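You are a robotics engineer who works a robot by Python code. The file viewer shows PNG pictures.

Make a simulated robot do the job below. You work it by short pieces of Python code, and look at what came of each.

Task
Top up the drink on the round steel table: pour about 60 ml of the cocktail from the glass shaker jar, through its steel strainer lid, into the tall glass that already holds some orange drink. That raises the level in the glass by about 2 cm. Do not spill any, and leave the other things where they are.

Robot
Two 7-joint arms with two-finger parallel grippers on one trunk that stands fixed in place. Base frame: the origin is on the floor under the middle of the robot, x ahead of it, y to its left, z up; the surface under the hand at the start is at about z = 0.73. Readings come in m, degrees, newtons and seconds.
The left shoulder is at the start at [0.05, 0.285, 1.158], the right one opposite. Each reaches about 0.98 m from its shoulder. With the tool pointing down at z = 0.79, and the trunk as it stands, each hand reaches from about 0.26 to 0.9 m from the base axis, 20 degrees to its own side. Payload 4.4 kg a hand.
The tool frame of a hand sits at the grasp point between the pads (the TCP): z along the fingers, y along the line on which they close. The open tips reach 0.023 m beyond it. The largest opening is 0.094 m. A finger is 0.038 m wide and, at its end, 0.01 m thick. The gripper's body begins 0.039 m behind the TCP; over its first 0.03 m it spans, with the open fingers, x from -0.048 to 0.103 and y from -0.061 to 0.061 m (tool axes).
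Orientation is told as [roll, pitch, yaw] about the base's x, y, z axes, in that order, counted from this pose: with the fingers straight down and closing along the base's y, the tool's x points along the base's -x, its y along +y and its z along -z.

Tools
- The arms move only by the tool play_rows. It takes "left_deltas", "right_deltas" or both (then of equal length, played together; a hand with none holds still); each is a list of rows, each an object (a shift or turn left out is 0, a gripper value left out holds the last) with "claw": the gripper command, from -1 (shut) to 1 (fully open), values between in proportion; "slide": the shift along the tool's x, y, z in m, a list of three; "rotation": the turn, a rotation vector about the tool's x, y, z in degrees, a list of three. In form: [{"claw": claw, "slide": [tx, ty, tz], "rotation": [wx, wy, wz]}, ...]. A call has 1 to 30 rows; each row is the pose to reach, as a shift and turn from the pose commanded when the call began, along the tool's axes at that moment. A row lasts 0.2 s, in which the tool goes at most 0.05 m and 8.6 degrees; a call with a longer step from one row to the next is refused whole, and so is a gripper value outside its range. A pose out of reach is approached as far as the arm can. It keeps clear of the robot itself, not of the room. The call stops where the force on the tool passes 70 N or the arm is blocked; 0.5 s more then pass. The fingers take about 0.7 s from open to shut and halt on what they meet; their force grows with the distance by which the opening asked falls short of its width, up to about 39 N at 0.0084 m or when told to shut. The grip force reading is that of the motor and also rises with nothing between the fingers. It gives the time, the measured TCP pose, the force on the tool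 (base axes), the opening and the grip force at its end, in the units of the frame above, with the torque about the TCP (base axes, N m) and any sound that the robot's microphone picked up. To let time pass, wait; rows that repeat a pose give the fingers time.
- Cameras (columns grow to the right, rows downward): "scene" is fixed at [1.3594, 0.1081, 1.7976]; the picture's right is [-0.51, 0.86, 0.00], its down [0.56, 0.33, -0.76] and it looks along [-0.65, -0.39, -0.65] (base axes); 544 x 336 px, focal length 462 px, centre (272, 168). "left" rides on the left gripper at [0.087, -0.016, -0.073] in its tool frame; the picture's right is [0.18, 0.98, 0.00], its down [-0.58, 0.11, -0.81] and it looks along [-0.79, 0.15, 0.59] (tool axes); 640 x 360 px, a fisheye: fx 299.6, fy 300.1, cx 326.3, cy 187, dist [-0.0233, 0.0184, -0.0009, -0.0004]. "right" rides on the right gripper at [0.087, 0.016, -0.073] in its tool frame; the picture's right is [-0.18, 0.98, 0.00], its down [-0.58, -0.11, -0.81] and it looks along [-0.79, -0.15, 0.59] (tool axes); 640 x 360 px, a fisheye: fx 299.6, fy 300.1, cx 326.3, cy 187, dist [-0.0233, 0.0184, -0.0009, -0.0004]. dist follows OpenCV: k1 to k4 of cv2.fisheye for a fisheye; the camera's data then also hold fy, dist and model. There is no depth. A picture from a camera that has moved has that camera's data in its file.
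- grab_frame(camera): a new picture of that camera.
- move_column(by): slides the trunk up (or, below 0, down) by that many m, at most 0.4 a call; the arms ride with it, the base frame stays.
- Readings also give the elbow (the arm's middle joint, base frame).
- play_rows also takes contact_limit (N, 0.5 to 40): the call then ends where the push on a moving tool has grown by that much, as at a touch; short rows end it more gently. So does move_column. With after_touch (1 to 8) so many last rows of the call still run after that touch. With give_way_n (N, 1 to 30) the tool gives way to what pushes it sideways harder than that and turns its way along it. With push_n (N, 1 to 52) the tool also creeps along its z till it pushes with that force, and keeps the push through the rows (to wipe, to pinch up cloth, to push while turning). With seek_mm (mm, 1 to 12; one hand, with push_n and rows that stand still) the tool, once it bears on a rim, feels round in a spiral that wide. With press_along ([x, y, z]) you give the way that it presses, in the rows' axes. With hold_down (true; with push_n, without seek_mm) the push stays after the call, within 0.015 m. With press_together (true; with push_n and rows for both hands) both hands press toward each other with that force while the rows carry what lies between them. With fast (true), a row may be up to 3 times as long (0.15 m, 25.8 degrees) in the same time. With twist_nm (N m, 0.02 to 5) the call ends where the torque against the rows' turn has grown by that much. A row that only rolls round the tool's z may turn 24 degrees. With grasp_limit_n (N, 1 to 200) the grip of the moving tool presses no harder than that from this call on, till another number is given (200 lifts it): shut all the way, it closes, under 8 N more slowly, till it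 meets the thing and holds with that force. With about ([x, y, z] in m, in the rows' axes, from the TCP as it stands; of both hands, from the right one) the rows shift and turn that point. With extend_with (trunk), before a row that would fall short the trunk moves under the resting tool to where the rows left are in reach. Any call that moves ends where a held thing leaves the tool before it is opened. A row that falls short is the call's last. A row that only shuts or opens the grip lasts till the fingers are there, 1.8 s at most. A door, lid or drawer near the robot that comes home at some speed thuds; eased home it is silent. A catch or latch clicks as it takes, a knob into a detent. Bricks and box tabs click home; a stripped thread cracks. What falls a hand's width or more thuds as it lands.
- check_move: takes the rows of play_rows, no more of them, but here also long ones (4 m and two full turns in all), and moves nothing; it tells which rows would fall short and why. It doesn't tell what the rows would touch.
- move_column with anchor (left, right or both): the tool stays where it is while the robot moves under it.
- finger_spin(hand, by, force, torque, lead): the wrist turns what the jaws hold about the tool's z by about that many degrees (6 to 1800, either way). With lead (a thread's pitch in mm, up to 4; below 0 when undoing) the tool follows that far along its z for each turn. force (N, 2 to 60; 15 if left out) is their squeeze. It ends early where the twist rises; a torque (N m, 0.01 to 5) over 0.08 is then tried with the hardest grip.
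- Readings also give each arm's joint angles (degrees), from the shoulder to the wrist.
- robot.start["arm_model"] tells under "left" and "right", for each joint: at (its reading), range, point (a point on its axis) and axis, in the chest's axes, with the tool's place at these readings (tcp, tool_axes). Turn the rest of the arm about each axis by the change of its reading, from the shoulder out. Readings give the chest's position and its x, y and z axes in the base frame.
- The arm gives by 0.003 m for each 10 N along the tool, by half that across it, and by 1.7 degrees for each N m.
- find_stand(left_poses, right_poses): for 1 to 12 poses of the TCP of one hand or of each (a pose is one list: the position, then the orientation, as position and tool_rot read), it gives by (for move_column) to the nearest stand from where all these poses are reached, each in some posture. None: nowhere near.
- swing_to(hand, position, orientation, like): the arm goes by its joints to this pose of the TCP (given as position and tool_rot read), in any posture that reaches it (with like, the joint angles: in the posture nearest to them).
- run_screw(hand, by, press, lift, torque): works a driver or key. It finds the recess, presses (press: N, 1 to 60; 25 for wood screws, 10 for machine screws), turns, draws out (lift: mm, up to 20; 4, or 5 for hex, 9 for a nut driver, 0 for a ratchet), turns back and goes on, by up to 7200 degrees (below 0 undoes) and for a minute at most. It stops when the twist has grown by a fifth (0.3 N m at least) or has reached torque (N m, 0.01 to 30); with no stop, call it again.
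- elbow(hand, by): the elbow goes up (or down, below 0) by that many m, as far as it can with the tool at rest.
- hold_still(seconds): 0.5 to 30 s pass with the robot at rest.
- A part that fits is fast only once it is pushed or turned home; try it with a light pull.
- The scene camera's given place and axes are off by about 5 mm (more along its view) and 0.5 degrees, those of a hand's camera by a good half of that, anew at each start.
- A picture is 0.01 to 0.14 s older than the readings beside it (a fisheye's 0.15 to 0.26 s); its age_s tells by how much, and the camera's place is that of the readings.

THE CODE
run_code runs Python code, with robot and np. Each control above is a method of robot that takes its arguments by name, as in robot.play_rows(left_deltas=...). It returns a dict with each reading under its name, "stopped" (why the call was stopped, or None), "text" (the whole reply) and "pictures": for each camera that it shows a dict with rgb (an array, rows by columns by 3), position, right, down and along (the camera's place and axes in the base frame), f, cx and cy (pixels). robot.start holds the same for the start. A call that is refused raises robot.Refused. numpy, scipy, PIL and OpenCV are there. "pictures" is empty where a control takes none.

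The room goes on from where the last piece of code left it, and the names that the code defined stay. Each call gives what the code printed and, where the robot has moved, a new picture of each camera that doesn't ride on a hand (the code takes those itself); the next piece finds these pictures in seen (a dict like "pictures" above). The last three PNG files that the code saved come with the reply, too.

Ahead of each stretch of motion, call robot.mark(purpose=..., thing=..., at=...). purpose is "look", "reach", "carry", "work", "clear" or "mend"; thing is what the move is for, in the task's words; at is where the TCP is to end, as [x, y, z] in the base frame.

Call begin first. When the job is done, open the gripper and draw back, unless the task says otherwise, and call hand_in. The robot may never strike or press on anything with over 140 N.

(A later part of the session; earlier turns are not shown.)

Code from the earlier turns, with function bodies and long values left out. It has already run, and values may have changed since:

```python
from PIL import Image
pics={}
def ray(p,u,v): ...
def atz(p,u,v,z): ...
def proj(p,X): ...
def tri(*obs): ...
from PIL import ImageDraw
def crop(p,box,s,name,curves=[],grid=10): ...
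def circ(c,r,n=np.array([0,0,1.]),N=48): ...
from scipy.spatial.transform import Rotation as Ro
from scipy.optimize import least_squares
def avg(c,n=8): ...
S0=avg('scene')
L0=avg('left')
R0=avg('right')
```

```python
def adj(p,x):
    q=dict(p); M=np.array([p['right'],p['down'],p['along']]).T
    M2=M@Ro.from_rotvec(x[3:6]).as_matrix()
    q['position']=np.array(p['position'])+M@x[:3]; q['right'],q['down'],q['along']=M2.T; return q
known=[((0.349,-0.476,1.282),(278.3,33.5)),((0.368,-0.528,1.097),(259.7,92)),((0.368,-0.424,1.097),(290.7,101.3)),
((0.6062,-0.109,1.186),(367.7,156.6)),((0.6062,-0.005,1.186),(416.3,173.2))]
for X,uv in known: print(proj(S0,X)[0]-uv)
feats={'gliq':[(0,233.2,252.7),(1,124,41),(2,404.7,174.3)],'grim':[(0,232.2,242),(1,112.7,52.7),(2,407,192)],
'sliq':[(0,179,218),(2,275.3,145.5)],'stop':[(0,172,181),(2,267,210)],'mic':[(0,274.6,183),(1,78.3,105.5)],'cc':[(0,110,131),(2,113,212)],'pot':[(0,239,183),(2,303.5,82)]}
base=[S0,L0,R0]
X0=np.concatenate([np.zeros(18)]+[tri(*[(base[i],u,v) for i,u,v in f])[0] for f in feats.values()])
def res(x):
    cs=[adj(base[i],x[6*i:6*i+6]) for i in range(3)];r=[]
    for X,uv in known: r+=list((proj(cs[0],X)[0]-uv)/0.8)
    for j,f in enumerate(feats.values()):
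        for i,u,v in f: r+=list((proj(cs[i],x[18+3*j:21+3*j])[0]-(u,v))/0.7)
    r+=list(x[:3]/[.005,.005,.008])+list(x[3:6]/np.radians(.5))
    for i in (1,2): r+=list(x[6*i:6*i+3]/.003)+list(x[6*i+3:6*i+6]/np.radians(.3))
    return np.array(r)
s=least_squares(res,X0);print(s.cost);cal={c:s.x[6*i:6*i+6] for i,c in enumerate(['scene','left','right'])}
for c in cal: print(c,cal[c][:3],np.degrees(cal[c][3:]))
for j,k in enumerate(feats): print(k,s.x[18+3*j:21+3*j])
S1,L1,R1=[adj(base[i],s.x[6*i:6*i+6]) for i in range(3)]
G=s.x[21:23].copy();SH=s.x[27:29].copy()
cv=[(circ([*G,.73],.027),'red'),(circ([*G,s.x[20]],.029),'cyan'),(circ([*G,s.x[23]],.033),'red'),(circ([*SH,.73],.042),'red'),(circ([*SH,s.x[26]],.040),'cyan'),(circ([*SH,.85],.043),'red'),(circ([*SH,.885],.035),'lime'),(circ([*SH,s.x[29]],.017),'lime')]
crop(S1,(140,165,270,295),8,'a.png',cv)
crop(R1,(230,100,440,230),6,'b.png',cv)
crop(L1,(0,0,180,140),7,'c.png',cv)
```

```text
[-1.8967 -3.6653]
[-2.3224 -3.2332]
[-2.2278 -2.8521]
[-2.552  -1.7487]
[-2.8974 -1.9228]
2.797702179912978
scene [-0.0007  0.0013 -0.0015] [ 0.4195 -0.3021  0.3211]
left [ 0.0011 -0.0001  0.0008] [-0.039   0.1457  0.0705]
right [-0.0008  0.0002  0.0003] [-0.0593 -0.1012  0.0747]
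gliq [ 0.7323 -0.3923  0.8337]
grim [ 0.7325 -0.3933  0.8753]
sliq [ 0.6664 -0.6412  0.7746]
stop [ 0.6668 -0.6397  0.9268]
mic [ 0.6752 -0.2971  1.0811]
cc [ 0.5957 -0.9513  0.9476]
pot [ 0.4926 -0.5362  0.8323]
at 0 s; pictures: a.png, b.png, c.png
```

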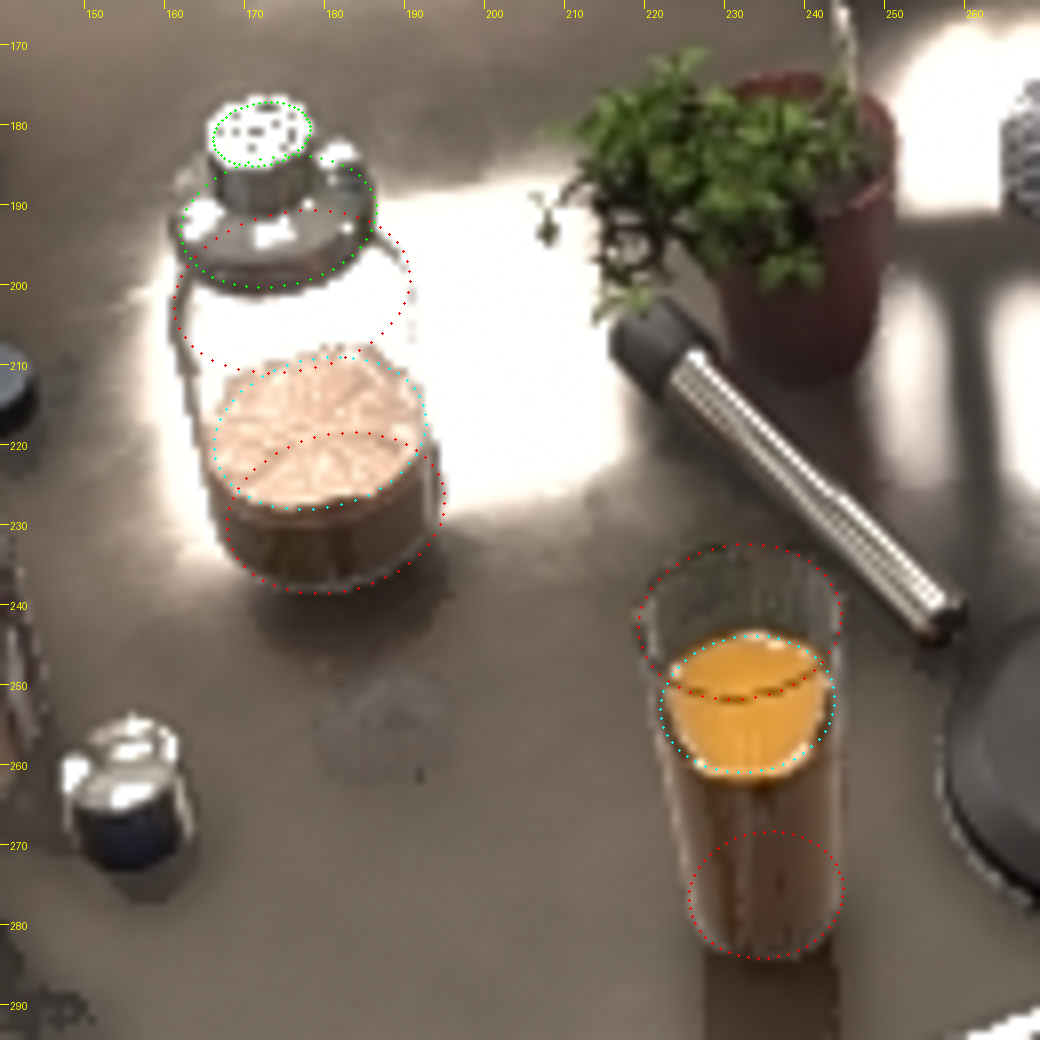

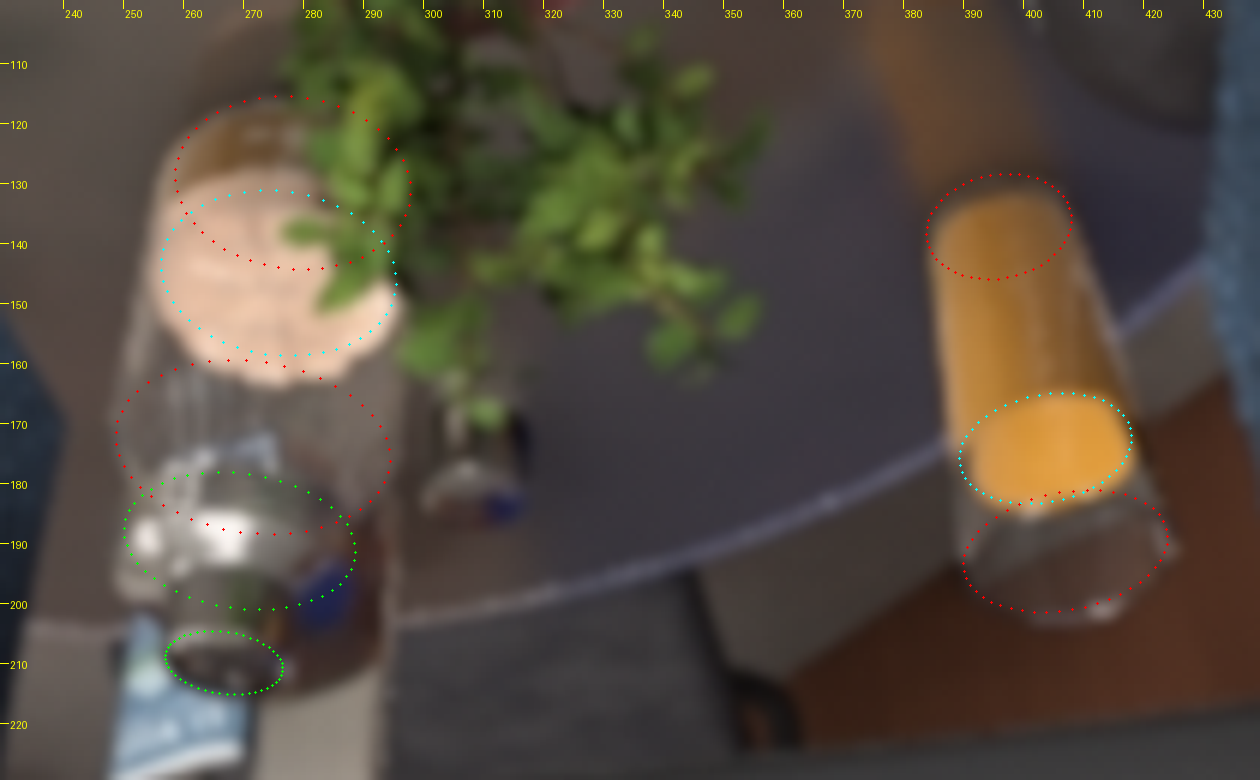

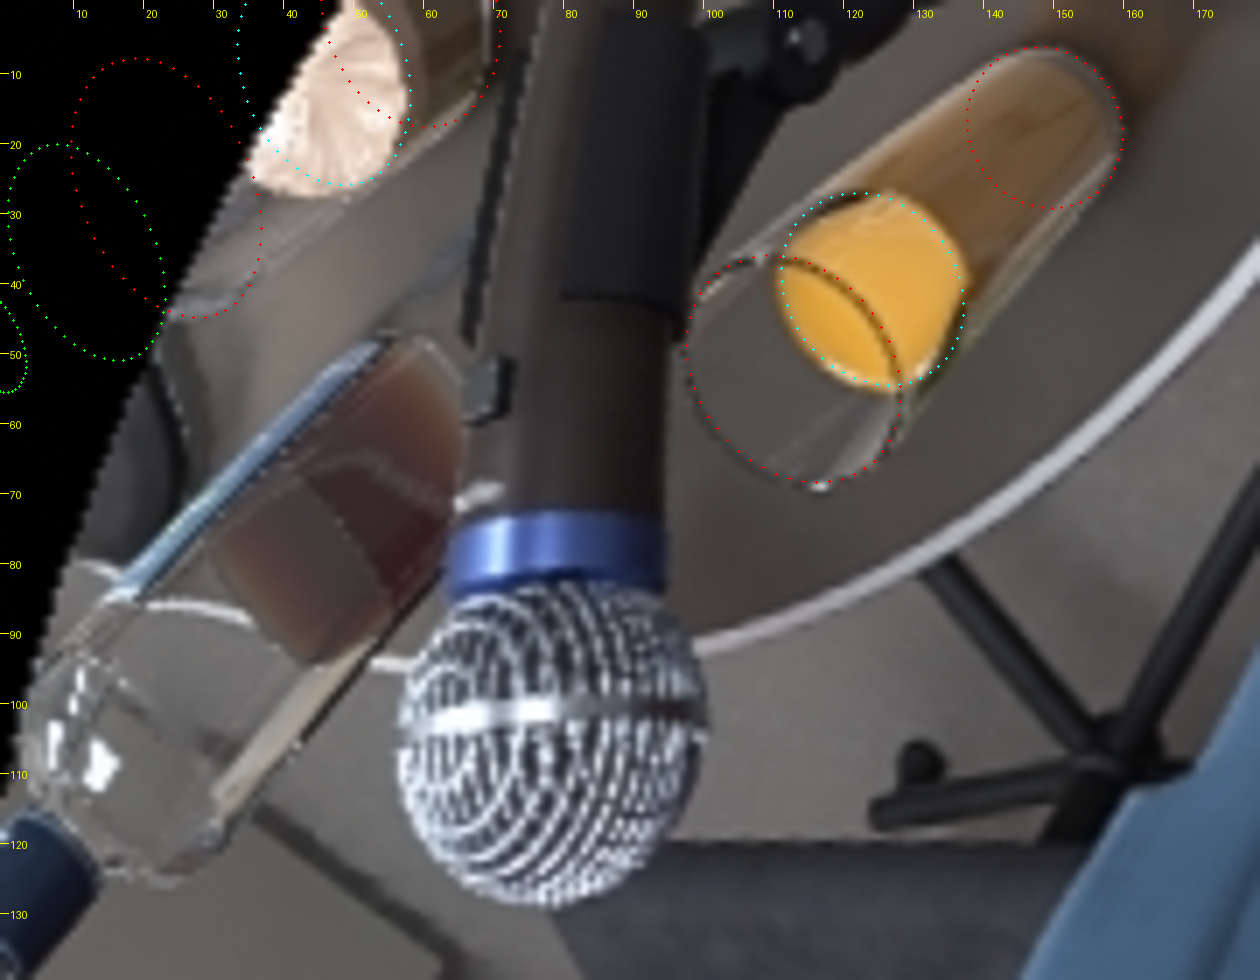

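```python
for n,(u,v,z) in dict(b1=(242,159,.73),b2=(294,151,.73),b3=(234,128,.78),b4=(282,121,.78),plug=(316,155,.73),bcap=(138,214,.74),bot1=(111,266,.73),bot2=(134,268,.73),bot3=(145,255,.73),micb=(283,260,.74),mic2b=(85,223,.745),cap=(156,268,.73),c1=(130,189,.73),c2=(139,178,.73),mud1=(221,208,.745),mud2=(258,242,.74)).items(): print(n,atz(S1,u,v,z))
print('tag',tri((S1,244.5,165),(R1,308,93)))
print('leafs',tri((S1,207.5,192),(R1,310,168)),tri((S1,238,199),(R1,352,152)),tri((S1,224,172),(R1,279,138)),tri((S1,210,181),(R1,284,149)),tri((S1,217,203),(R1,342,158)),sep='\n')
print('bottle top',atz(S1,107,188,1.0), tri((S1,111,203),(L1,7,121)))
AM=robot.start['arm_model']['right']
def fk(q,chest=np.array([0,0,1.1577]),AM=AM):
    Rm=np.eye(3);t=np.zeros(3);pts=[]
    for i in range(7):
        p=np.array(AM['point'][i]);a=np.array(AM['axis'][i]);a=a/np.linalg.norm(a)
        pts.append(Rm@p+t+chest)
        Ri=Ro.from_rotvec(a*np.radians(q[i]-AM['at'][i])).as_matrix()
        t=t+Rm@(p-Ri@p);Rm=Rm@Ri
    return Rm@np.array(AM['tcp'])+t+chest, Rm@np.array(AM['tool_axes']).T, np.array(pts)
R00=np.diag([-1.,1,-1])
def rpy2R(e): return Ro.from_euler('xyz',e,degrees=True).as_matrix()@R00
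def R2rpy(Rm): return Ro.from_matrix(Rm@R00).as_euler('xyz',degrees=True)
def side(az,dn=0):
    a=np.radians(az);d=np.radians(dn);z=np.array([np.cos(a)*np.cos(d),np.sin(a)*np.cos(d),-np.sin(d)]);y=np.array([np.sin(a),-np.cos(a),0]);return np.c_[np.cross(y,z),y,z]
rg=np.array(AM['range'])
def ik(P,Rm,q0,chest=np.array([0,0,1.1577]),w=2e-4):
    def f(q):
        p,r,_=fk(q,chest);return np.r_[(p-P)*10,Ro.from_matrix(r@Rm.T).as_rotvec()*2,(q-q0)*w]
    s=least_squares(f,np.clip(q0,rg[:,0]+1.1,rg[:,1]-1.1),bounds=(rg[:,0]+1,rg[:,1]-1));return s.x,np.linalg.norm(s.fun[:6])
q0=np.array(robot.start['right_joint angles'])
rng=np.random.default_rng(0)
for az in (0,15,30):
    sols=[]
    for k in range(12):
        qq=np.r_[10,50,30,80,rng.uniform(-160,160),rng.uniform(-100,100),rng.uniform(-170,170)]
        q,e=ik(np.r_[SH,.81],side(az),qq)
        if e<.01: print(az,q.round(0),fk(q)[2][3])
```

```text
b1 [ 0.2851 -0.6665  0.73  ]
b2 [ 0.1473 -0.5238  0.73  ]
b3 [ 0.1935 -0.7607  0.78  ]
b4 [ 0.0609 -0.6252  0.78  ]
plug [ 0.1276 -0.4416  0.73  ]
bcap [ 0.6949 -0.7925  0.74  ]
bot1 [ 0.8833 -0.7225  0.73  ]
bot2 [ 0.8551 -0.6601  0.73  ]
bot3 [ 0.8036 -0.6655  0.73  ]
micb [ 0.622  -0.3019  0.74  ]
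mic2b [ 0.8105 -0.904   0.745 ]
cap [ 0.8233 -0.6056  0.73  ]
c1 [ 0.6136 -0.908   0.73  ]
c2 [ 0.5554 -0.9212  0.73  ]
mud1 [ 0.5434 -0.5757  0.745 ]
mud2 [ 0.6009 -0.3998  0.74  ]
tag (array([ 0.4712, -0.5232,  0.894 ]), [np.float64(0.0012654649167314549), np.float64(0.0012654649167311773)])
leafs
(array([ 0.6197, -0.5546,  0.8863]), [np.float64(0.0008130898310378676), np.float64(0.0008130898310379529)])
(array([ 0.5946, -0.4758,  0.8809]), [np.float64(0.008422683975004707), np.float64(0.008422683975005027)])
(array([ 0.5297, -0.5689,  0.8968]), [np.float64(0.009006322200531105), np.float64(0.009006322200531394)])
(array([ 0.5727, -0.5829,  0.8813]), [np.float64(0.001030615677682464), np.float64(0.0010306156776823162)])
(array([ 0.6292, -0.5089,  0.8688]), [np.float64(0.007019964386396173), np.float64(0.007019964386396292)])
bottle top [ 0.8296 -0.7048  1.    ] (array([ 0.8322, -0.7044,  0.9498]), [np.float64(0.0008428604238257836), np.float64(0.0008428604238259915)])
0 [   9.   49.  -12.   75.   28.   10. -158.] [ 0.1136 -0.5991  0.8855]
0 [   9.   47.   -9.   75. -163.   -9.   31.] [ 0.113  -0.592   0.8774]
0 [  8.  37.   5.  75. -52.  13. -92.] [ 0.1176 -0.5395  0.8299]
0 [  10.   52.  -16.   75.   45.   12. -171.] [ 0.1158 -0.6111  0.9006]
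0 [ 15.  17.  30.  75.  85. -34. 103.] [ 0.172  -0.4192  0.7784]
0 [  10.   52.  -16.   75. -136.  -11.    9.] [ 0.1157 -0.6108  0.9002]
0 [   8.   42.   -1.   75.  -27.   10. -112.] [ 0.1136 -0.564   0.8497]
0 [   9.   49.  -11.   75. -154.  -10.   24.] [ 0.1135 -0.5977  0.8839]
0 [ 17.  60. -33.  75.  74.  20. 171.] [ 0.1298 -0.642   0.9504]
0 [  8.  43.  -2.  75. 160.  -9.  62.] [ 0.1131 -0.5695  0.8546]
0 [   9.   48.  -11.   75.   24.    9. -155.] [ 0.1133 -0.5965  0.8825]
0 [   8.   46.   -7.   75.    3.    9. -137.] [ 0.1126 -0.5838  0.8686]
15 [ 12.  36.  10.  69. -57.  35. -91.] [ 0.1384 -0.5348  0.8312]
15 [  12.   47.   -7.   69.  -25.   27. -109.] [ 0.1265 -0.5925  0.8813]
15 [ 11.  39.   6.  69. 130. -33.  86.] [ 0.1334 -0.5504  0.8424]
15 [  18.   58.  -30.   69. -163.  -26.   44.] [ 0.136  -0.6375  0.9452]
15 [ 16.  25.  25.  69. -79.  46. -84.] [ 0.1701 -0.4707  0.8001]
15 [  30.   65.  -54.   69. -136.  -31.   28.] [ 0.1566 -0.6584  0.9964]
15 [  21.   61.  -38.   69.   28.   27. -142.] [ 0.142  -0.6463  0.9633]
15 [  12.   48.   -9.   69.  -22.   27. -111.] [ 0.1264 -0.5967  0.886 ]
15 [ 25.  13.  46.  69.  78. -62.  96.] [ 0.2351 -0.3911  0.7954]
15 [ 20.  18.  36.  69. -92.  55. -83.] [ 0.2019 -0.4269  0.7922]
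15 [  18.   58.  -30.   69. -163.  -26.   44.] [ 0.136  -0.6375  0.9452]
30 [ 18.  35.  14.  59. -63.  58. -92.] [ 0.1771 -0.5271  0.8383]
30 [ 17.  42.   0.  59. 135. -51.  82.] [ 0.1605 -0.5687  0.8678]
30 [ 29.  18.  44.  59.  82. -77.  92.] [ 0.2508 -0.4304  0.8181]
30 [ 19.  33.  16.  59. -65.  59. -91.] [ 0.1801 -0.5214  0.8352]
30 [ 18.  37.  10.  59. 123. -55.  87.] [ 0.1703 -0.5415  0.847 ]
30 [  37.   63.  -61.   59.   22.   46. -131.] [ 0.1806 -0.6521  0.9998]
30 [  27.   59.  -40.   59.    4.   44. -122.] [ 0.1655 -0.6394  0.963 ]
30 [  26.   58.  -37.   59.    1.   44. -120.] [ 0.1636 -0.6364  0.9567]
30 [ 28.  19.  42.  59.  84. -75.  92.] [ 0.2443 -0.4367  0.8171]
at 0 s; pictures: none, as the robot has not moved
```

```python
AZ=30;Rg=side(AZ);ZG=0.812
Ppre=np.r_[SH,ZG+0.008]-Rg[:,2]*0.095
qpre,e=ik(Ppre,Rg,np.array([25,68,-50,80,15,45,-130.]));print(qpre,e,fk(qpre)[2][3])
for t in np.linspace(0,1,11):
    p,r,pts=fk(q0+(qpre-q0)*t);print(round(t,1),p,'z',r[:,2],'x',r[:,0],'wr',pts[5],'el',pts[3])
print(np.degrees(Ro.from_matrix(R00.T@Rg).as_rotvec()))
def tiltR(psi,th,az):
    ax=np.array([-np.sin(np.radians(psi)),np.cos(np.radians(psi)),0]);return Ro.from_rotvec(ax*np.radians(th)).as_matrix()@side(az)
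for psi,az in ((100,60),(90,50),(80,30),(95,45)):
    q=qpre.copy();print(psi,az)
    q,e=ik(np.r_[SH,ZG]-Rg[:,2]*.008,Rg,q);print(q.round(0),e.round(3))
    q,e=ik(np.r_[SH,.95]-Rg[:,2]*.008,Rg,q);print(q.round(0),e.round(3))
    d=np.array([np.cos(np.radians(psi)),np.sin(np.radians(psi)),0])
    for th in (30,60,75,90,105):
        Rm=tiltR(psi,th,AZ+(az-AZ)*min(1,th/70));P=np.r_[G,.92]-d*.125
        q,e=ik(P,Rm,q);print(th,q.round(0),e.round(3),fk(q)[2][[3,5]].ravel())
```

```text
[  19.5016   71.6328  -46.7112   66.1019   22.9334   49.9302 -131.4478] 2.0844782527793326e-05 [ 0.1117 -0.679   1.0245]
0.0 [ 0.3498 -0.4754  1.1198] z [-0.0005 -0.0003 -1.    ] x [-1.     -0.0002  0.0005] wr [ 0.3499 -0.4754  1.2818] el [ 0.0649 -0.7032  1.1167]
0.1 [ 0.3686 -0.468   1.0986] z [-0.1142  0.2643 -0.9577] x [-0.9915  0.0297  0.1265] wr [ 0.3871 -0.5109  1.2537] el [ 0.0674 -0.702   1.1065]
0.2 [ 0.3895 -0.4629  1.0815] z [-0.1861  0.5128 -0.8381] x [-0.9655  0.0628  0.2528] wr [ 0.4196 -0.546   1.2173] el [ 0.0705 -0.7005  1.0964]
0.3 [ 0.4142 -0.4627  1.0666] z [-0.1988  0.7234 -0.6612] x [-0.9191  0.0966  0.382 ] wr [ 0.4464 -0.5799  1.1738] el [ 0.0741 -0.6987  1.0864]
0.4 [ 0.4432 -0.4697  1.051 ] z [-0.1442  0.8785 -0.4555] x [-0.8489  0.1268  0.5132] wr [ 0.4666 -0.612   1.1248] el [ 0.0781 -0.6966  1.0765]
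0.5 [ 0.4756 -0.4855  1.0312] z [-0.0254  0.9672 -0.2526] x [-0.7522  0.148   0.6421] wr [ 0.4797 -0.6422  1.0721] el [ 0.0826 -0.6943  1.0669]
0.6 [ 0.5089 -0.5105  1.0044] z [ 0.1443  0.9861 -0.0819] x [-0.6291  0.1553  0.7616] wr [ 0.4855 -0.6702  1.0177] el [ 0.0876 -0.6917  1.0576]
0.7 [ 0.5399 -0.5444  0.969 ] z [0.3434 0.9386 0.0346] x [-0.4834  0.145   0.8633] wr [ 0.4843 -0.6965  0.9634] el [ 0.093  -0.6888  1.0487]
0.8 [ 0.5649 -0.5862  0.925 ] z [0.5463 0.8332 0.0854] x [-0.3226  0.1152  0.9395] wr [ 0.4764 -0.7212  0.9112] el [ 0.0989 -0.6857  1.0402]
0.9 [ 0.5805 -0.6344  0.8743] z [0.7275 0.6824 0.0704] x [-0.1574  0.0662  0.9853] wr [ 0.4627 -0.7449  0.8629] el [ 0.1051 -0.6825  1.0321]
1.0 [ 0.5846 -0.6872  0.82  ] z [ 0.866  0.5   -0.   ] x [0. 0. 1.] wr [ 0.4443 -0.7682  0.82  ] el [ 0.1117 -0.679   1.0245]
[-110.4018   29.5821  110.4018]
100 60
[  31.   63.  -51.   60.   15.   45. -127.] 0.0
[  37.   74.  -51.   75.   14.   36. -118.] 0.0
30 [  60.   61.  -72.   69.  -20.   31. -114.] 0.0 [ 0.2442 -0.6433  1.0541  0.6334 -0.615   0.9639]
60 [  77.   61.  -90.   71.  -54.   35. -101.] 0.0 [ 0.2655 -0.6428  1.1093  0.6529 -0.5932  1.0204]
75 [ 85.  60. -99.  74. -73.  36. -90.] 0.0 [ 0.2748 -0.6395  1.1336  0.6572 -0.5662  1.0399]
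90 [  88.   60. -104.   78.  -97.   36.  -76.] 0.0 [ 0.2785 -0.6378  1.1464  0.6516 -0.5345  1.0441]
105 [  89.   59. -106.   82. -120.   40.  -64.] 0.0 [ 0.284  -0.6343  1.1495  0.6461 -0.5029  1.0399]
90 50
[  31.   63.  -51.   60.   15.   45. -127.] 0.0
[  37.   74.  -51.   75.   14.   36. -118.] 0.0
30 [  62.   65.  -76.   77.  -21.   23. -108.] 0.0 [ 0.2219 -0.6589  1.0715  0.6058 -0.6058  0.9705]
60 [ 82.  65. -98.  79. -67.  27. -80.] 0.0 [ 0.2443 -0.6568  1.1291  0.6223 -0.5777  1.0228]
75 [  88.   63. -104.   82.  -90.   32.  -66.] 0.0 [ 0.256  -0.6514  1.1474  0.6284 -0.5505  1.0399]
90 [  91.   62. -107.   85. -111.   38.  -54.] 0.0 [ 0.2653 -0.6461  1.1548  0.6284 -0.5183  1.0441]
105 [  92.   60. -109.   87. -128.   47.  -48.] 0.0 [ 0.2776 -0.6385  1.159   0.6283 -0.4862  1.0399]
80 30
[  31.   63.  -51.   60.   15.   45. -127.] 0.0
[  37.   74.  -51.   75.   14.   36. -118.] 0.0
30 [  68.   70.  -87.   85.  -12.    9. -111.] 0.0 [ 0.2031 -0.672   1.098   0.5729 -0.5837  0.972 ]
60 [ 114.   60. -146.   90.   11.   -6. -135.] 0.001 [ 0.26   -0.6416  1.2319  0.5795 -0.5462  1.0101]
75 [ 115.   58. -146.   92.   35.  -17. -169.] 0.0 [ 0.2689 -0.6343  1.2406  0.5839 -0.5214  1.0206]
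90 [ 114.   55. -146.   94.   29.  -30. -171.] 0.105 [ 0.2831 -0.6241  1.2442  0.5843 -0.4921  1.0155]
105 [ 112.   52. -146.   95.   21.  -42. -171.] 0.279 [ 0.3014 -0.6113  1.2422  0.5834 -0.4643  0.9987]
95 45
[  31.   63.  -51.   60.   15.   45. -127.] 0.0
[  37.   74.  -51.   75.   14.   36. -118.] 0.0
30 [  59.   64.  -73.   75.  -17.   22. -115.] 0.0 [ 0.227  -0.6536  1.0599  0.612  -0.6028  0.9622]
60 [  85.   64. -104.   79.  -52.   17.  -95.] 0.0 [ 0.249  -0.6547  1.1354  0.6203 -0.5786  1.0061]
75 [  95.   62. -117.   81.  -85.   17.  -70.] 0.0 [ 0.2613 -0.6484  1.1677  0.6221 -0.5556  1.0206]
90 [  93.   62. -113.   85. -118.   24.  -50.] 0.0 [ 0.2626 -0.6478  1.1606  0.6198 -0.5287  1.0241]
105 [  92.   61. -112.   87. -138.   33.  -43.] 0.0 [ 0.2688 -0.6441  1.157   0.6174 -0.5018  1.0206]
at 0 s; pictures: none, as the robot has not moved
```

```python
cmd={'P':np.array(robot.start['right_position']),'R':rpy2R(robot.start['right_tool_rot'])}
def mkrows(poses,claw=None,base=None):
    b=base or cmd;rows=[]
    for i,(P,Rm) in enumerate(poses):
        r={'slide':[float(v) for v in b['R'].T@(P-b['P'])],'rotation':[float(v) for v in np.degrees(Ro.from_matrix(b['R'].T@Rm).as_rotvec())]}
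        if claw is not None: r['claw']=float(claw[i] if np.ndim(claw) else claw)
        rows.append(r)
    return rows
def play(poses,claw=None,quiet=False,**kw):
    global last
    last=robot.play_rows(right_deltas=mkrows(poses,claw),**kw)
    if last['stopped']: cmd['P']=np.array(last['right_position']);cmd['R']=rpy2R(last['right_tool_rot'])
    else: cmd['P'],cmd['R']=poses[-1][0].copy(),poses[-1][1].copy()
    if not quiet: print(last['text']);print('aim',poses[-1][0],R2rpy(poses[-1][1]),'rot err',np.degrees(Ro.from_matrix(rpy2R(last['right_tool_rot'])@poses[-1][1].T).as_rotvec()))
    return last
def ease(n,a=.25):
    t=(np.arange(n)+.5)/n;v=np.minimum(1,np.minimum(t,1-t)/a);s=np.cumsum(v);return s/s[-1]
def slerp(A,B,s): return A@Ro.from_rotvec(Ro.from_matrix(A.T@B).as_rotvec()*s).as_matrix()
def bez(pts,s):
    pts=[np.array(p,float) for p in pts]
    while len(pts)>1: pts=[a+(b-a)*s for a,b in zip(pts,pts[1:])]
    return pts[0]
P1=np.r_[SH,.875]-Rg[:,2]*.13
path=[(bez([cmd['P'],[.44,-.52,1.13],[.52,-.70,1.02],P1],s),slerp(cmd['R'],Rg,s)) for s in ease(24,.2)]
q=q0.copy()
for i,(P,Rm) in enumerate(path):
    q,e=ik(P,Rm,q)
    if i%2: print(P,q.round(0),e.round(3),fk(q)[2][[3,5]].ravel())
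print(robot.check_move(right_deltas=mkrows(path)))
```

```text
[ 0.3549 -0.4791  1.1206] [  -4.   83.   29.  129.  -76.  113. -137.] 0.0 [ 0.0648 -0.703   1.1147  0.3563 -0.4856  1.2824]
[ 0.3724 -0.4903  1.12  ] [  -4.   82.   28.  124.  -73.  110. -133.] 0.0 [ 0.0646 -0.7026  1.1109  0.3771 -0.5175  1.2797]
[ 0.3988 -0.5131  1.1136] [  -4.   80.   27.  116.  -68.  106. -128.] 0.0 [ 0.0637 -0.7007  1.0962  0.4033 -0.5715  1.2646]
[ 0.425  -0.5415  1.1003] [  -4.   78.   26.  108.  -63.  102. -123.] 0.0 [ 0.0622 -0.6971  1.0751  0.4224 -0.6292  1.2364]
[ 0.4497 -0.5729  1.0808] [  -4.   74.   24.  100.  -60.   98. -118.] 0.0 [ 0.0611 -0.6916  1.0511  0.4339 -0.6843  1.1973]
[ 0.4729 -0.6051  1.0556] [  -3.   71.   22.   93.  -56.   93. -114.] 0.0 [ 0.0613 -0.6836  1.0245  0.4386 -0.7327  1.1493]
[ 0.4942 -0.636   1.0255] [  -2.   66.   21.   86.  -53.   87. -109.] 0.0 [ 0.0626 -0.6726  0.9952  0.4378 -0.771   1.0951]
[ 0.5135 -0.6636  0.9909] [  -1.   62.   20.   81.  -51.   81. -104.] 0.0 [ 0.0643 -0.6582  0.9645  0.4331 -0.7964  1.037 ]
[ 0.5304 -0.6856  0.9524] [ -1.  57.  20.  77. -49.  74. -98.] 0.0 [ 0.0649 -0.6403  0.9333  0.4263 -0.8071  0.9778]
[ 0.5443 -0.6998  0.9119] [ -1.  52.  21.  74. -48.  65. -93.] 0.0 [ 0.0634 -0.6193  0.9031  0.4192 -0.8022  0.9214]
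[ 0.552  -0.7042  0.8844] [ -2.  48.  21.  74. -47.  58. -89.] 0.0 [ 0.0611 -0.6037  0.8837  0.4152 -0.7909  0.8863]
[ 0.5543 -0.7047  0.875 ] [ -2.  47.  21.  74. -47.  56. -88.] 0.0 [ 0.0602 -0.5981  0.8772  0.414  -0.7857  0.875 ]
{'stopped': None, 'text': 'every row is in reach', 'every row is in reach': '', 'pictures': {}}
at 0 s; pictures: scene
```

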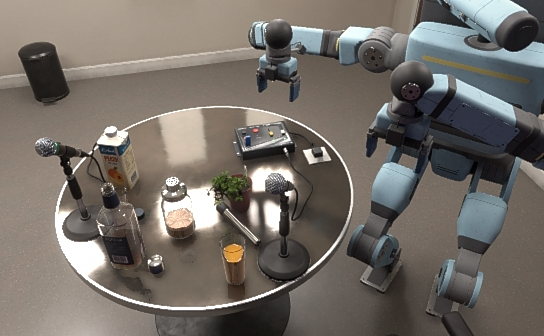

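```python
P1=np.r_[SH,.885]-Rg[:,2]*.13
q1,e=ik(P1,Rg,np.array([20,76,-45,78,20,48,-128.]));print(q1,e,fk(q1)[2][3],R2rpy(Rg))
for t in np.linspace(0,1,11):
    p,r,pts=fk(q0+(q1-q0)*t);print(round(t,1),p,'wr',pts[5],'el',pts[3])
Rg1=side(AZ,6);print(R2rpy(Rg1))
q1,e=ik(P1,Rg1,q1);print(q1,e)
```

```text
solution.py:74: UserWarning: Gimbal lock detected. Setting third angle to zero since it is not possible to uniquely determine all angles.
[  14.2348   81.9773  -44.4797   74.6547   30.4751   49.9176 -132.3323] 3.595821525640004e-05 [ 0.0817 -0.6989  1.091 ] [150.  90.   0.]
0.0 [ 0.3498 -0.4754  1.1198] wr [ 0.3499 -0.4754  1.2818] el [ 0.0649 -0.7032  1.1167]
0.1 [ 0.3637 -0.4635  1.1   ] wr [ 0.3846 -0.5039  1.2555] el [ 0.0672 -0.7028  1.114 ]
0.2 [ 0.3794 -0.4544  1.0858] wr [ 0.4148 -0.5334  1.2227] el [ 0.0693 -0.7024  1.1112]
0.3 [ 0.3991 -0.4509  1.0753] wr [ 0.4394 -0.5636  1.1845] el [ 0.0714 -0.702   1.1084]
0.4 [ 0.4241 -0.4555  1.0655] wr [ 0.4574 -0.5943  1.1422] el [ 0.0732 -0.7016  1.1057]
0.5 [ 0.4535 -0.4703  1.0529] wr [ 0.4682 -0.6255  1.0971] el [ 0.075  -0.7011  1.103 ]
0.6 [ 0.4852 -0.4964  1.0343] wr [ 0.4716 -0.657   1.0509] el [ 0.0766 -0.7007  1.1004]
0.7 [ 0.5153 -0.5341  1.0078] wr [ 0.4675 -0.6889  1.0051] el [ 0.0781 -0.7002  1.0979]
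0.8 [ 0.5395 -0.5826  0.973 ] wr [ 0.4561 -0.721   0.9612] el [ 0.0794 -0.6998  1.0954]
0.9 [ 0.5536 -0.6403  0.9311] wr [ 0.438  -0.7533  0.9207] el [ 0.0806 -0.6994  1.0931]
1.0 [ 0.5543 -0.7047  0.885 ] wr [ 0.414  -0.7857  0.885 ] el [ 0.0817 -0.6989  1.091 ]
[   0.   84. -150.]
[  15.6256   83.8078  -45.6362   76.2556   25.2944   45.4073 -127.7276] 2.202084798923753e-05
at 0 s; pictures: none, as the robot has not moved
```

```python
import warnings; warnings.filterwarnings('ignore')
P1=np.r_[SH,.905]-Rg[:,2]*.13
q1,e=ik(P1,Rg1,q1)
robot.mark(purpose='reach',thing='glass shaker jar',at=[float(v) for v in np.r_[SH,ZG]-Rg[:,2]*.009])
last=robot.swing_to(hand='right',position=P1.tolist(),orientation=R2rpy(Rg1).tolist(),like=q1.tolist())
print(last['text'],P1)
cmd={'P':P1.copy(),'R':Rg1.copy()}
Ra=avg('right');Rb=adj(Ra,cal['right'])
shc=lambda c:[(circ([*c,.73],.042),'red'),(circ([*c,.775],.043),'cyan'),(circ([*c,.85],.043),'red'),(circ([*c,.885],.035),'lime'),(circ([*c,.927],.017),'lime')]
crop(Rb,(0,0,640,360),2,'a.png',grid=50)
crop(Rb,(200,60,440,260),5,'b.png',shc(SH))
```

```text
time_s: 3.0
left_position: [0.5872, -0.0567, 1.2092]
left_tool_rot: [0.0, 0.0, 0.0]
left_force: [0.4, 0.0, 0.5]
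left_wrist_torque: [0.03, 0.01, 0.04]
left_gripper_width: 0.0941
left_grip_force: 0.1
left_joint angles: [98.8, 4.3, -71.5, 76.0, -85.7, 110.7, -106.1]
left_elbow: [0.4606, 0.2962, 1.2279]
right_position: [0.5542, -0.7048, 0.9048]
right_tool_rot: [0.8, 84.2, -149.1]
right_force: [0.2, -0.2, 0.0]
right_wrist_torque: [0.0, -0.02, -0.01]
right_gripper_width: 0.094
right_grip_force: 0.0
right_joint angles: [13.7, 85.6, -42.9, 77.9, 25.4, 44.9, -126.6]
right_elbow: [0.0786, -0.7029, 1.1165]
trunk travel left (down, up): [-0.237, 0.326]
chest position: [0.0002, -0.0002, 1.1576]
chest axes: [[1.0, -0.0001, 0.0], [0.0001, 1.0, -0.0002], [0.0, 0.0002, 1.0]] [ 0.5543 -0.7047  0.905 ]
at 3 s; pictures: scene, a.png, b.png
```

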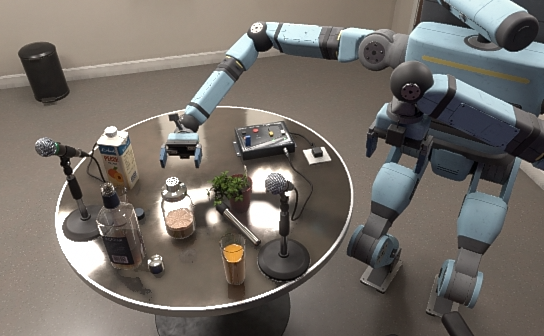

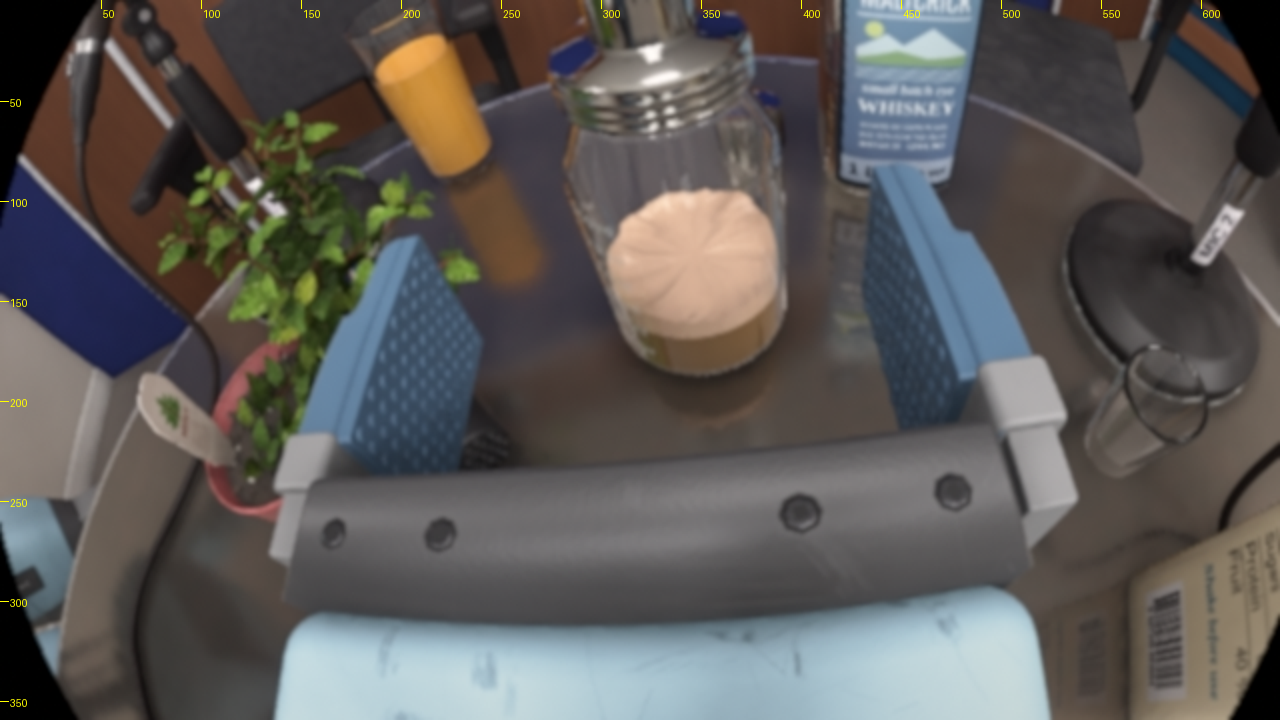

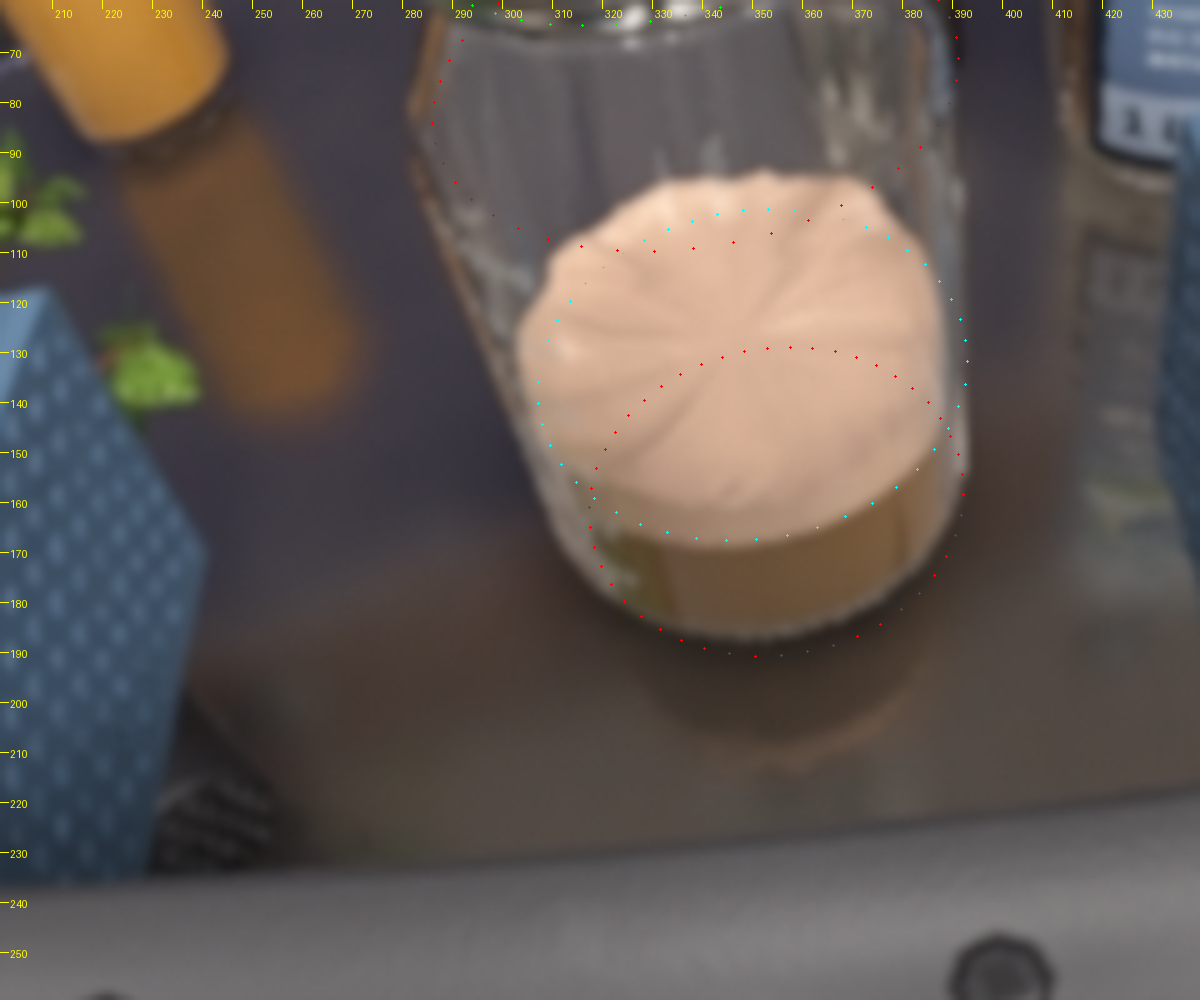

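```python
def tang(p,pts,c):
    out=[]
    for u,v in pts:
        o,d=ray(p,u,v);h=d[:2]/np.linalg.norm(d[:2]);w=np.array(c)-o[:2];t=w@h
        out.append((-(h[0]*w[1]-h[1]*w[0]),o[2]+t*d[2]/np.linalg.norm(d[:2])))
    return np.array(out)
print(tang(Rb,[(281.3,84),(290,113),(299,138),(310,165),(391,90),(392.5,110),(392.8,130),(393.5,152)],SH))
print('empty glass',atz(Rb,558,222,.73),tri((Rb,583,197),(S1,117,188)))
print('leaf',tri((Rb,230,134),(R1,284,149)),tri((Rb,207,103),(R1,310,168)),tri((Rb,73,190),(R1,308,93)))
crop(Rb,(160,0,420,200),5,'a.png',shc(SH+[.001,.003])+cv[:3])
Sa=adj(avg('scene',3),cal['scene'])
crop(Sa,(120,90,260,250),7,'b.png',[(np.array([P1+Rg1@[x,y,.023] for x in(-.019,.019) for y in (-.057,-.047,.047,.057)]),'red')])
crop(Rb,(130,60,530,260),3,'c.png',[(np.array([np.array(last['right_position'])+rpy2R(last['right_tool_rot'])@[x,y,z] for x in(-.019,.019) for y in (-.047,.047) for z in np.linspace(-.03,.023,12)]),'red')])
```

```text
[[ 0.0456  0.8588]
 [ 0.0477  0.8268]
 [ 0.0486  0.7934]
 [ 0.0486  0.7482]
 [-0.0422  0.8288]
 [-0.0429  0.8046]
 [-0.0428  0.7768]
 [-0.0434  0.7409]]
empty glass [ 0.6812 -0.878   0.73  ] (array([ 0.6776, -0.878 ,  0.7945]), [np.float64(0.00606850172625328), np.float64(0.006068501726253155)])
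leaf (array([ 0.5856, -0.5932,  0.8581]), [np.float64(0.007944832517665186), np.float64(0.007944832517665033)]) (array([ 0.6058, -0.5567,  0.8756]), [np.float64(0.017146779442172484), np.float64(0.017146779442172654)]) (array([ 0.4729, -0.5224,  0.8913]), [np.float64(0.000421195941553352), np.float64(0.00042119594155338015)])
at 3 s; pictures: a.png, b.png, c.png
```

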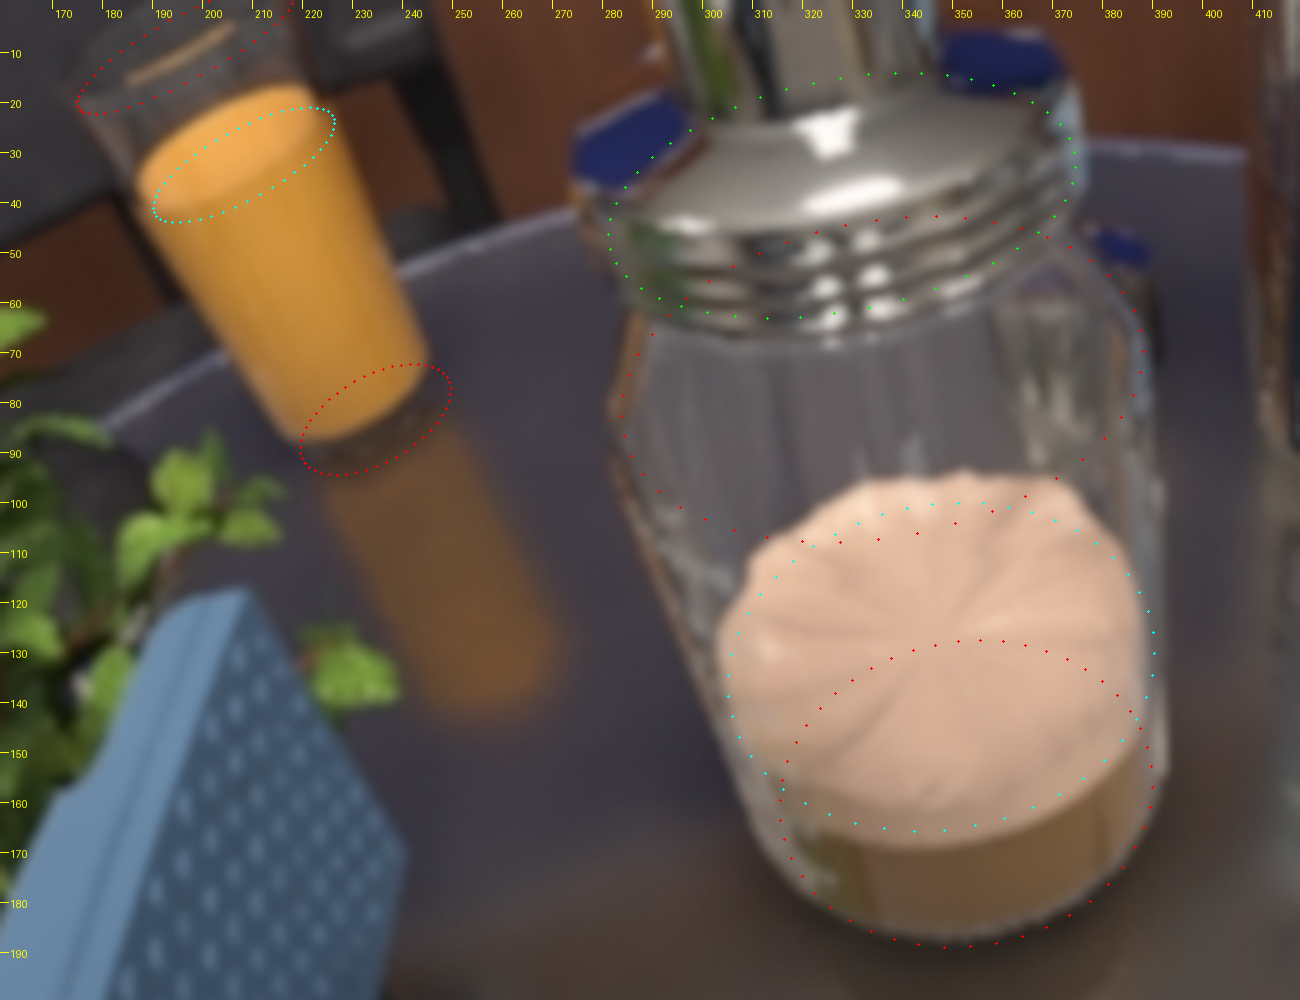

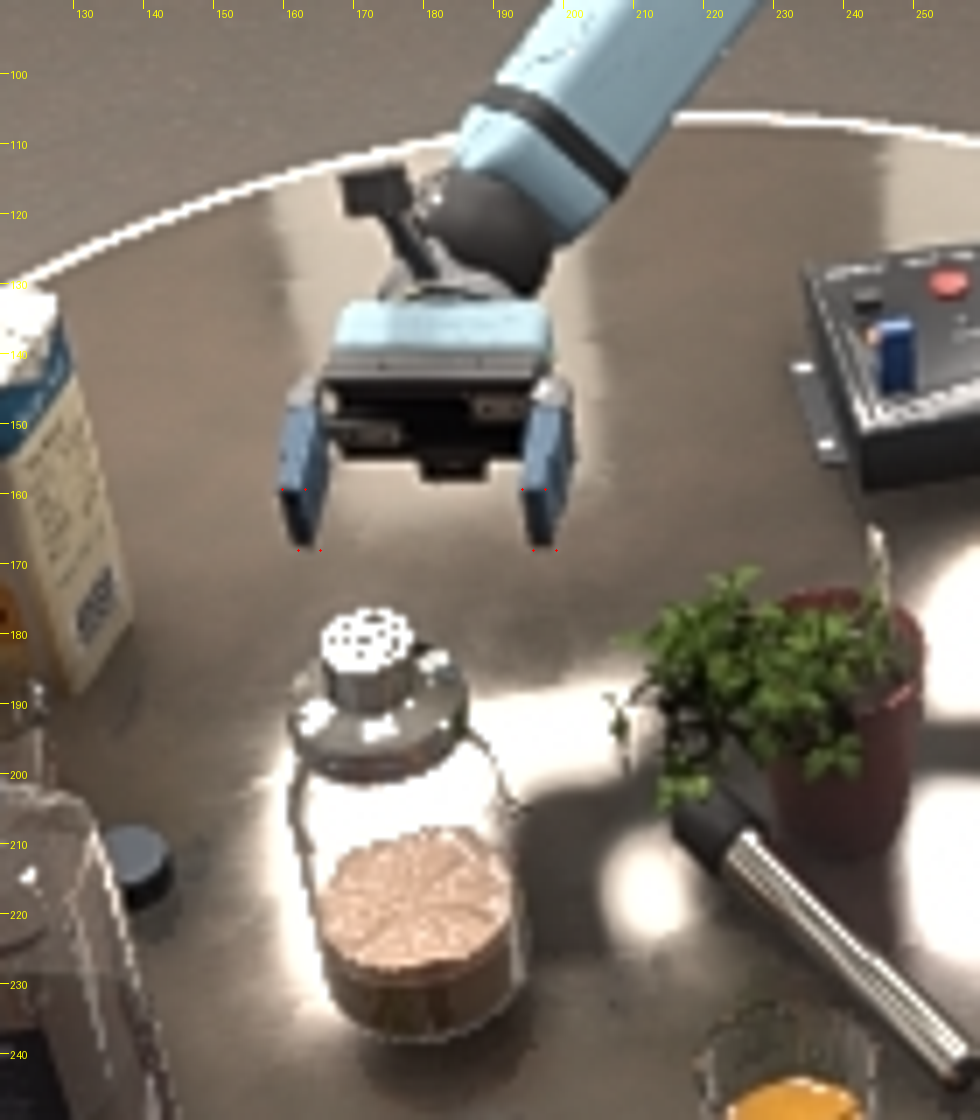

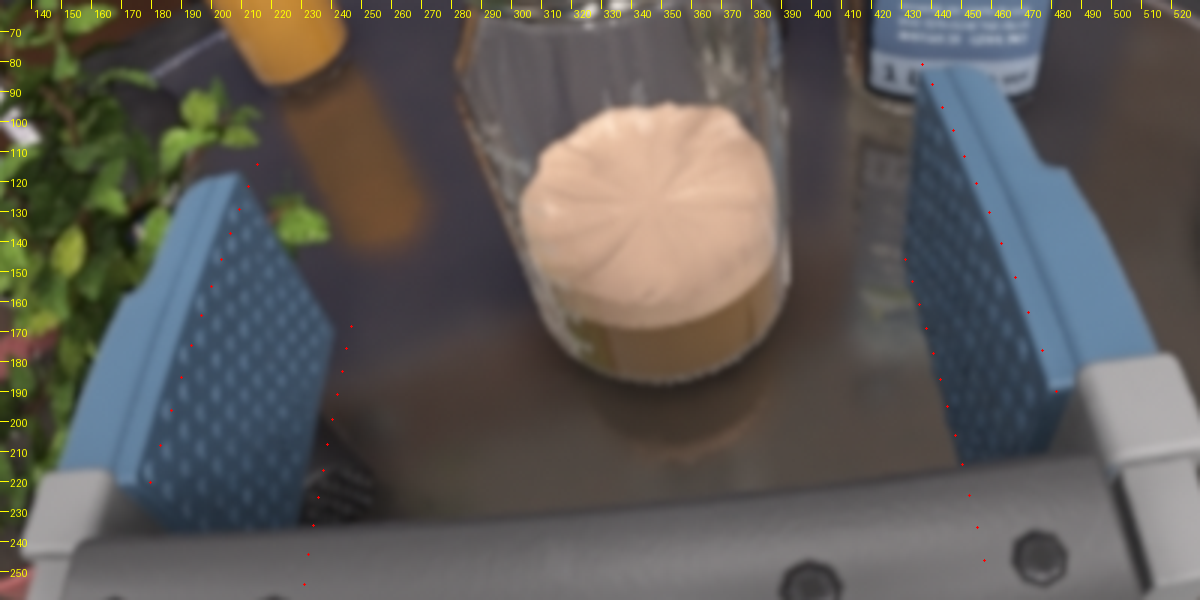

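```python
Sraw=avg('scene',3)
views={'S':(S0,0),'L':(L0,1),'R':(R0,2),'A':(Ra,2)}
TP,TR=np.array(last['right_position']),rpy2R(last['right_tool_rot'])
print('cam in tool',TR.T@(Ra['position']-TP),TR.T@Ra['right'],TR.T@Ra['along'])
T0P,T0R=np.array(robot.start['right_position']),rpy2R(robot.start['right_tool_rot'])
print('cam in tool',T0R.T@(R0['position']-T0P),T0R.T@R0['right'],T0R.T@R0['along'])
F={'gliq':[('S',233.2,252.7),('L',124,41),('R',404.7,174.3),('A',205,29)],'grim':[('S',232.2,242),('L',112.7,52.7),('R',407,192)],
'stop':[('S',172,181),('R',267,210)],'mic':[('S',274.6,183),('L',78.3,105.5)],'cc':[('S',110,131),('R',113,212)],'pot':[('S',239,183),('R',303.5,82)],'foam':[('S',179,217.5),('A',347,127)]}
sil={'A':[(290,113),(299,138),(392.5,110),(392.8,130)],'S':[(161.3,210),(164.3,224),(194.2,222)],'R':[(251,150),(255,130)],'L':[(45,32),(60,20.5)]}
known2=known+[(TP+TR@[-.019,.052,.023],(162.7,167.6)),(TP+TR@[-.019,-.052,.023],(197,167.6))]
fing=[((1,-1),(208.5,117)),((-1,-1),(241,170)),((1,1),(435.5,83)),((-1,1),(430.5,148))]
def res2(x):
    cs={k:adj(p,x[6*i:6*i+6]) for k,(p,i) in views.items()};r=[]
    for X,uv in known2: r+=list((proj(cs['S'],X)[0]-uv)/0.8)
    for j,f in enumerate(F.values()):
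        for k,u,v in f: r+=list((proj(cs[k],x[24+3*j:27+3*j])[0]-(u,v))/0.8)
    for (a,b),uv in fing: r+=list((proj(cs['A'],TP+TR@[a*x[18],b*x[19],x[20]])[0]-uv)/1.2)
    for k,pts in sil.items(): r+=list((abs(tang(cs[k],pts,x[21:23])[:,0])-x[23])/(.0007 if k in 'AB' else .002))
    r+=list((x[21:23]-x[30:32])/.001)+list((x[24:26]-x[27:29])/.001)
    r+=list((x[18:21]-[.019,.047,.023])/.001)
    r+=list(x[:3]/[.005,.005,.008])+list(x[3:6]/np.radians(.5))
    for i in (1,2): r+=list(x[6*i:6*i+3]/.003)+list(x[6*i+3:6*i+6]/np.radians(.3))
    return np.array(r)
X0=np.concatenate([np.zeros(18),[.019,.047,.023,*SH,.044]]+[tri(*[(views[k][0],u,v) for k,u,v in f])[0] for f in F.values()])
def fit2():
    global s,cal
    s=least_squares(res2,X0);print(s.cost,s.x[18:24]);cal={c:s.x[6*i:6*i+6] for i,c in enumerate(['scene','left','right'])}
    for c in cal: print(c,cal[c][:3],np.degrees(cal[c][3:]))
    for j,k in enumerate(F): print(k,s.x[24+3*j:27+3*j])
    print(s.fun.round(1))
fit2()
```

```text
cam in tool [ 0.0882  0.0164 -0.0745] [-0.1837  0.983   0.0014] [-0.7925 -0.149   0.5916]
cam in tool [ 0.086   0.0164 -0.0735] [-0.1827  0.9832 -0.0016] [-0.791  -0.1461  0.594 ]
8.084557859846889 [ 0.0188  0.0475  0.0225  0.6674 -0.6385  0.0456]
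scene [-0.0026  0.0026 -0.0004] [ 0.463  -0.1717  0.1805]
left [0.0009 0.0003 0.0017] [-0.1456  0.3067 -0.0277]
right [ 0.0008 -0.0014  0.0018] [-0.3775  0.0174  0.045 ]
gliq [ 0.7339 -0.3904  0.8356]
grim [ 0.7339 -0.3907  0.877 ]
stop [ 0.6676 -0.6379  0.9276]
mic [ 0.6765 -0.2955  1.0821]
cc [ 0.5971 -0.947   0.9484]
pot [ 0.4937 -0.5337  0.8339]
foam [ 0.6682 -0.6391  0.7794]
[ 0.  -0.7 -0.3 -0.2 -0.2  0.   0.   0.6 -0.2  0.1  0.6  0.3 -0.1  0.4
 -0.3 -0.1  0.2 -0.1 -0.5  0.7 -0.2  0.5 -0.3  0.3 -0.1 -0.2  0.6  0.2
  0.   0.1 -0.9 -0.   0.1  0.2 -0.1  0.  -0.2 -0.5  0.3 -0.2 -0.6 -0.3
  0.3 -0.2 -0.5  0.  -0.2  0.1  0.2  0.   0.1  0.3  0.2 -0.2 -0.4 -0.4
 -0.5  0.9  0.   0.   0.1  0.3 -1.3 -0.1  0.4 -0.6 -0.2 -0.2 -0.6  0.1
  0.3 -0.2  0.5 -0.5 -0.5  0.5 -0.   0.9 -0.3  0.4  0.3  0.1  0.6 -0.5
  1.  -0.1  0.3 -0.5  0.6 -1.3  0.1  0.1]
at 3 s; pictures: none, as the robot has not moved
```

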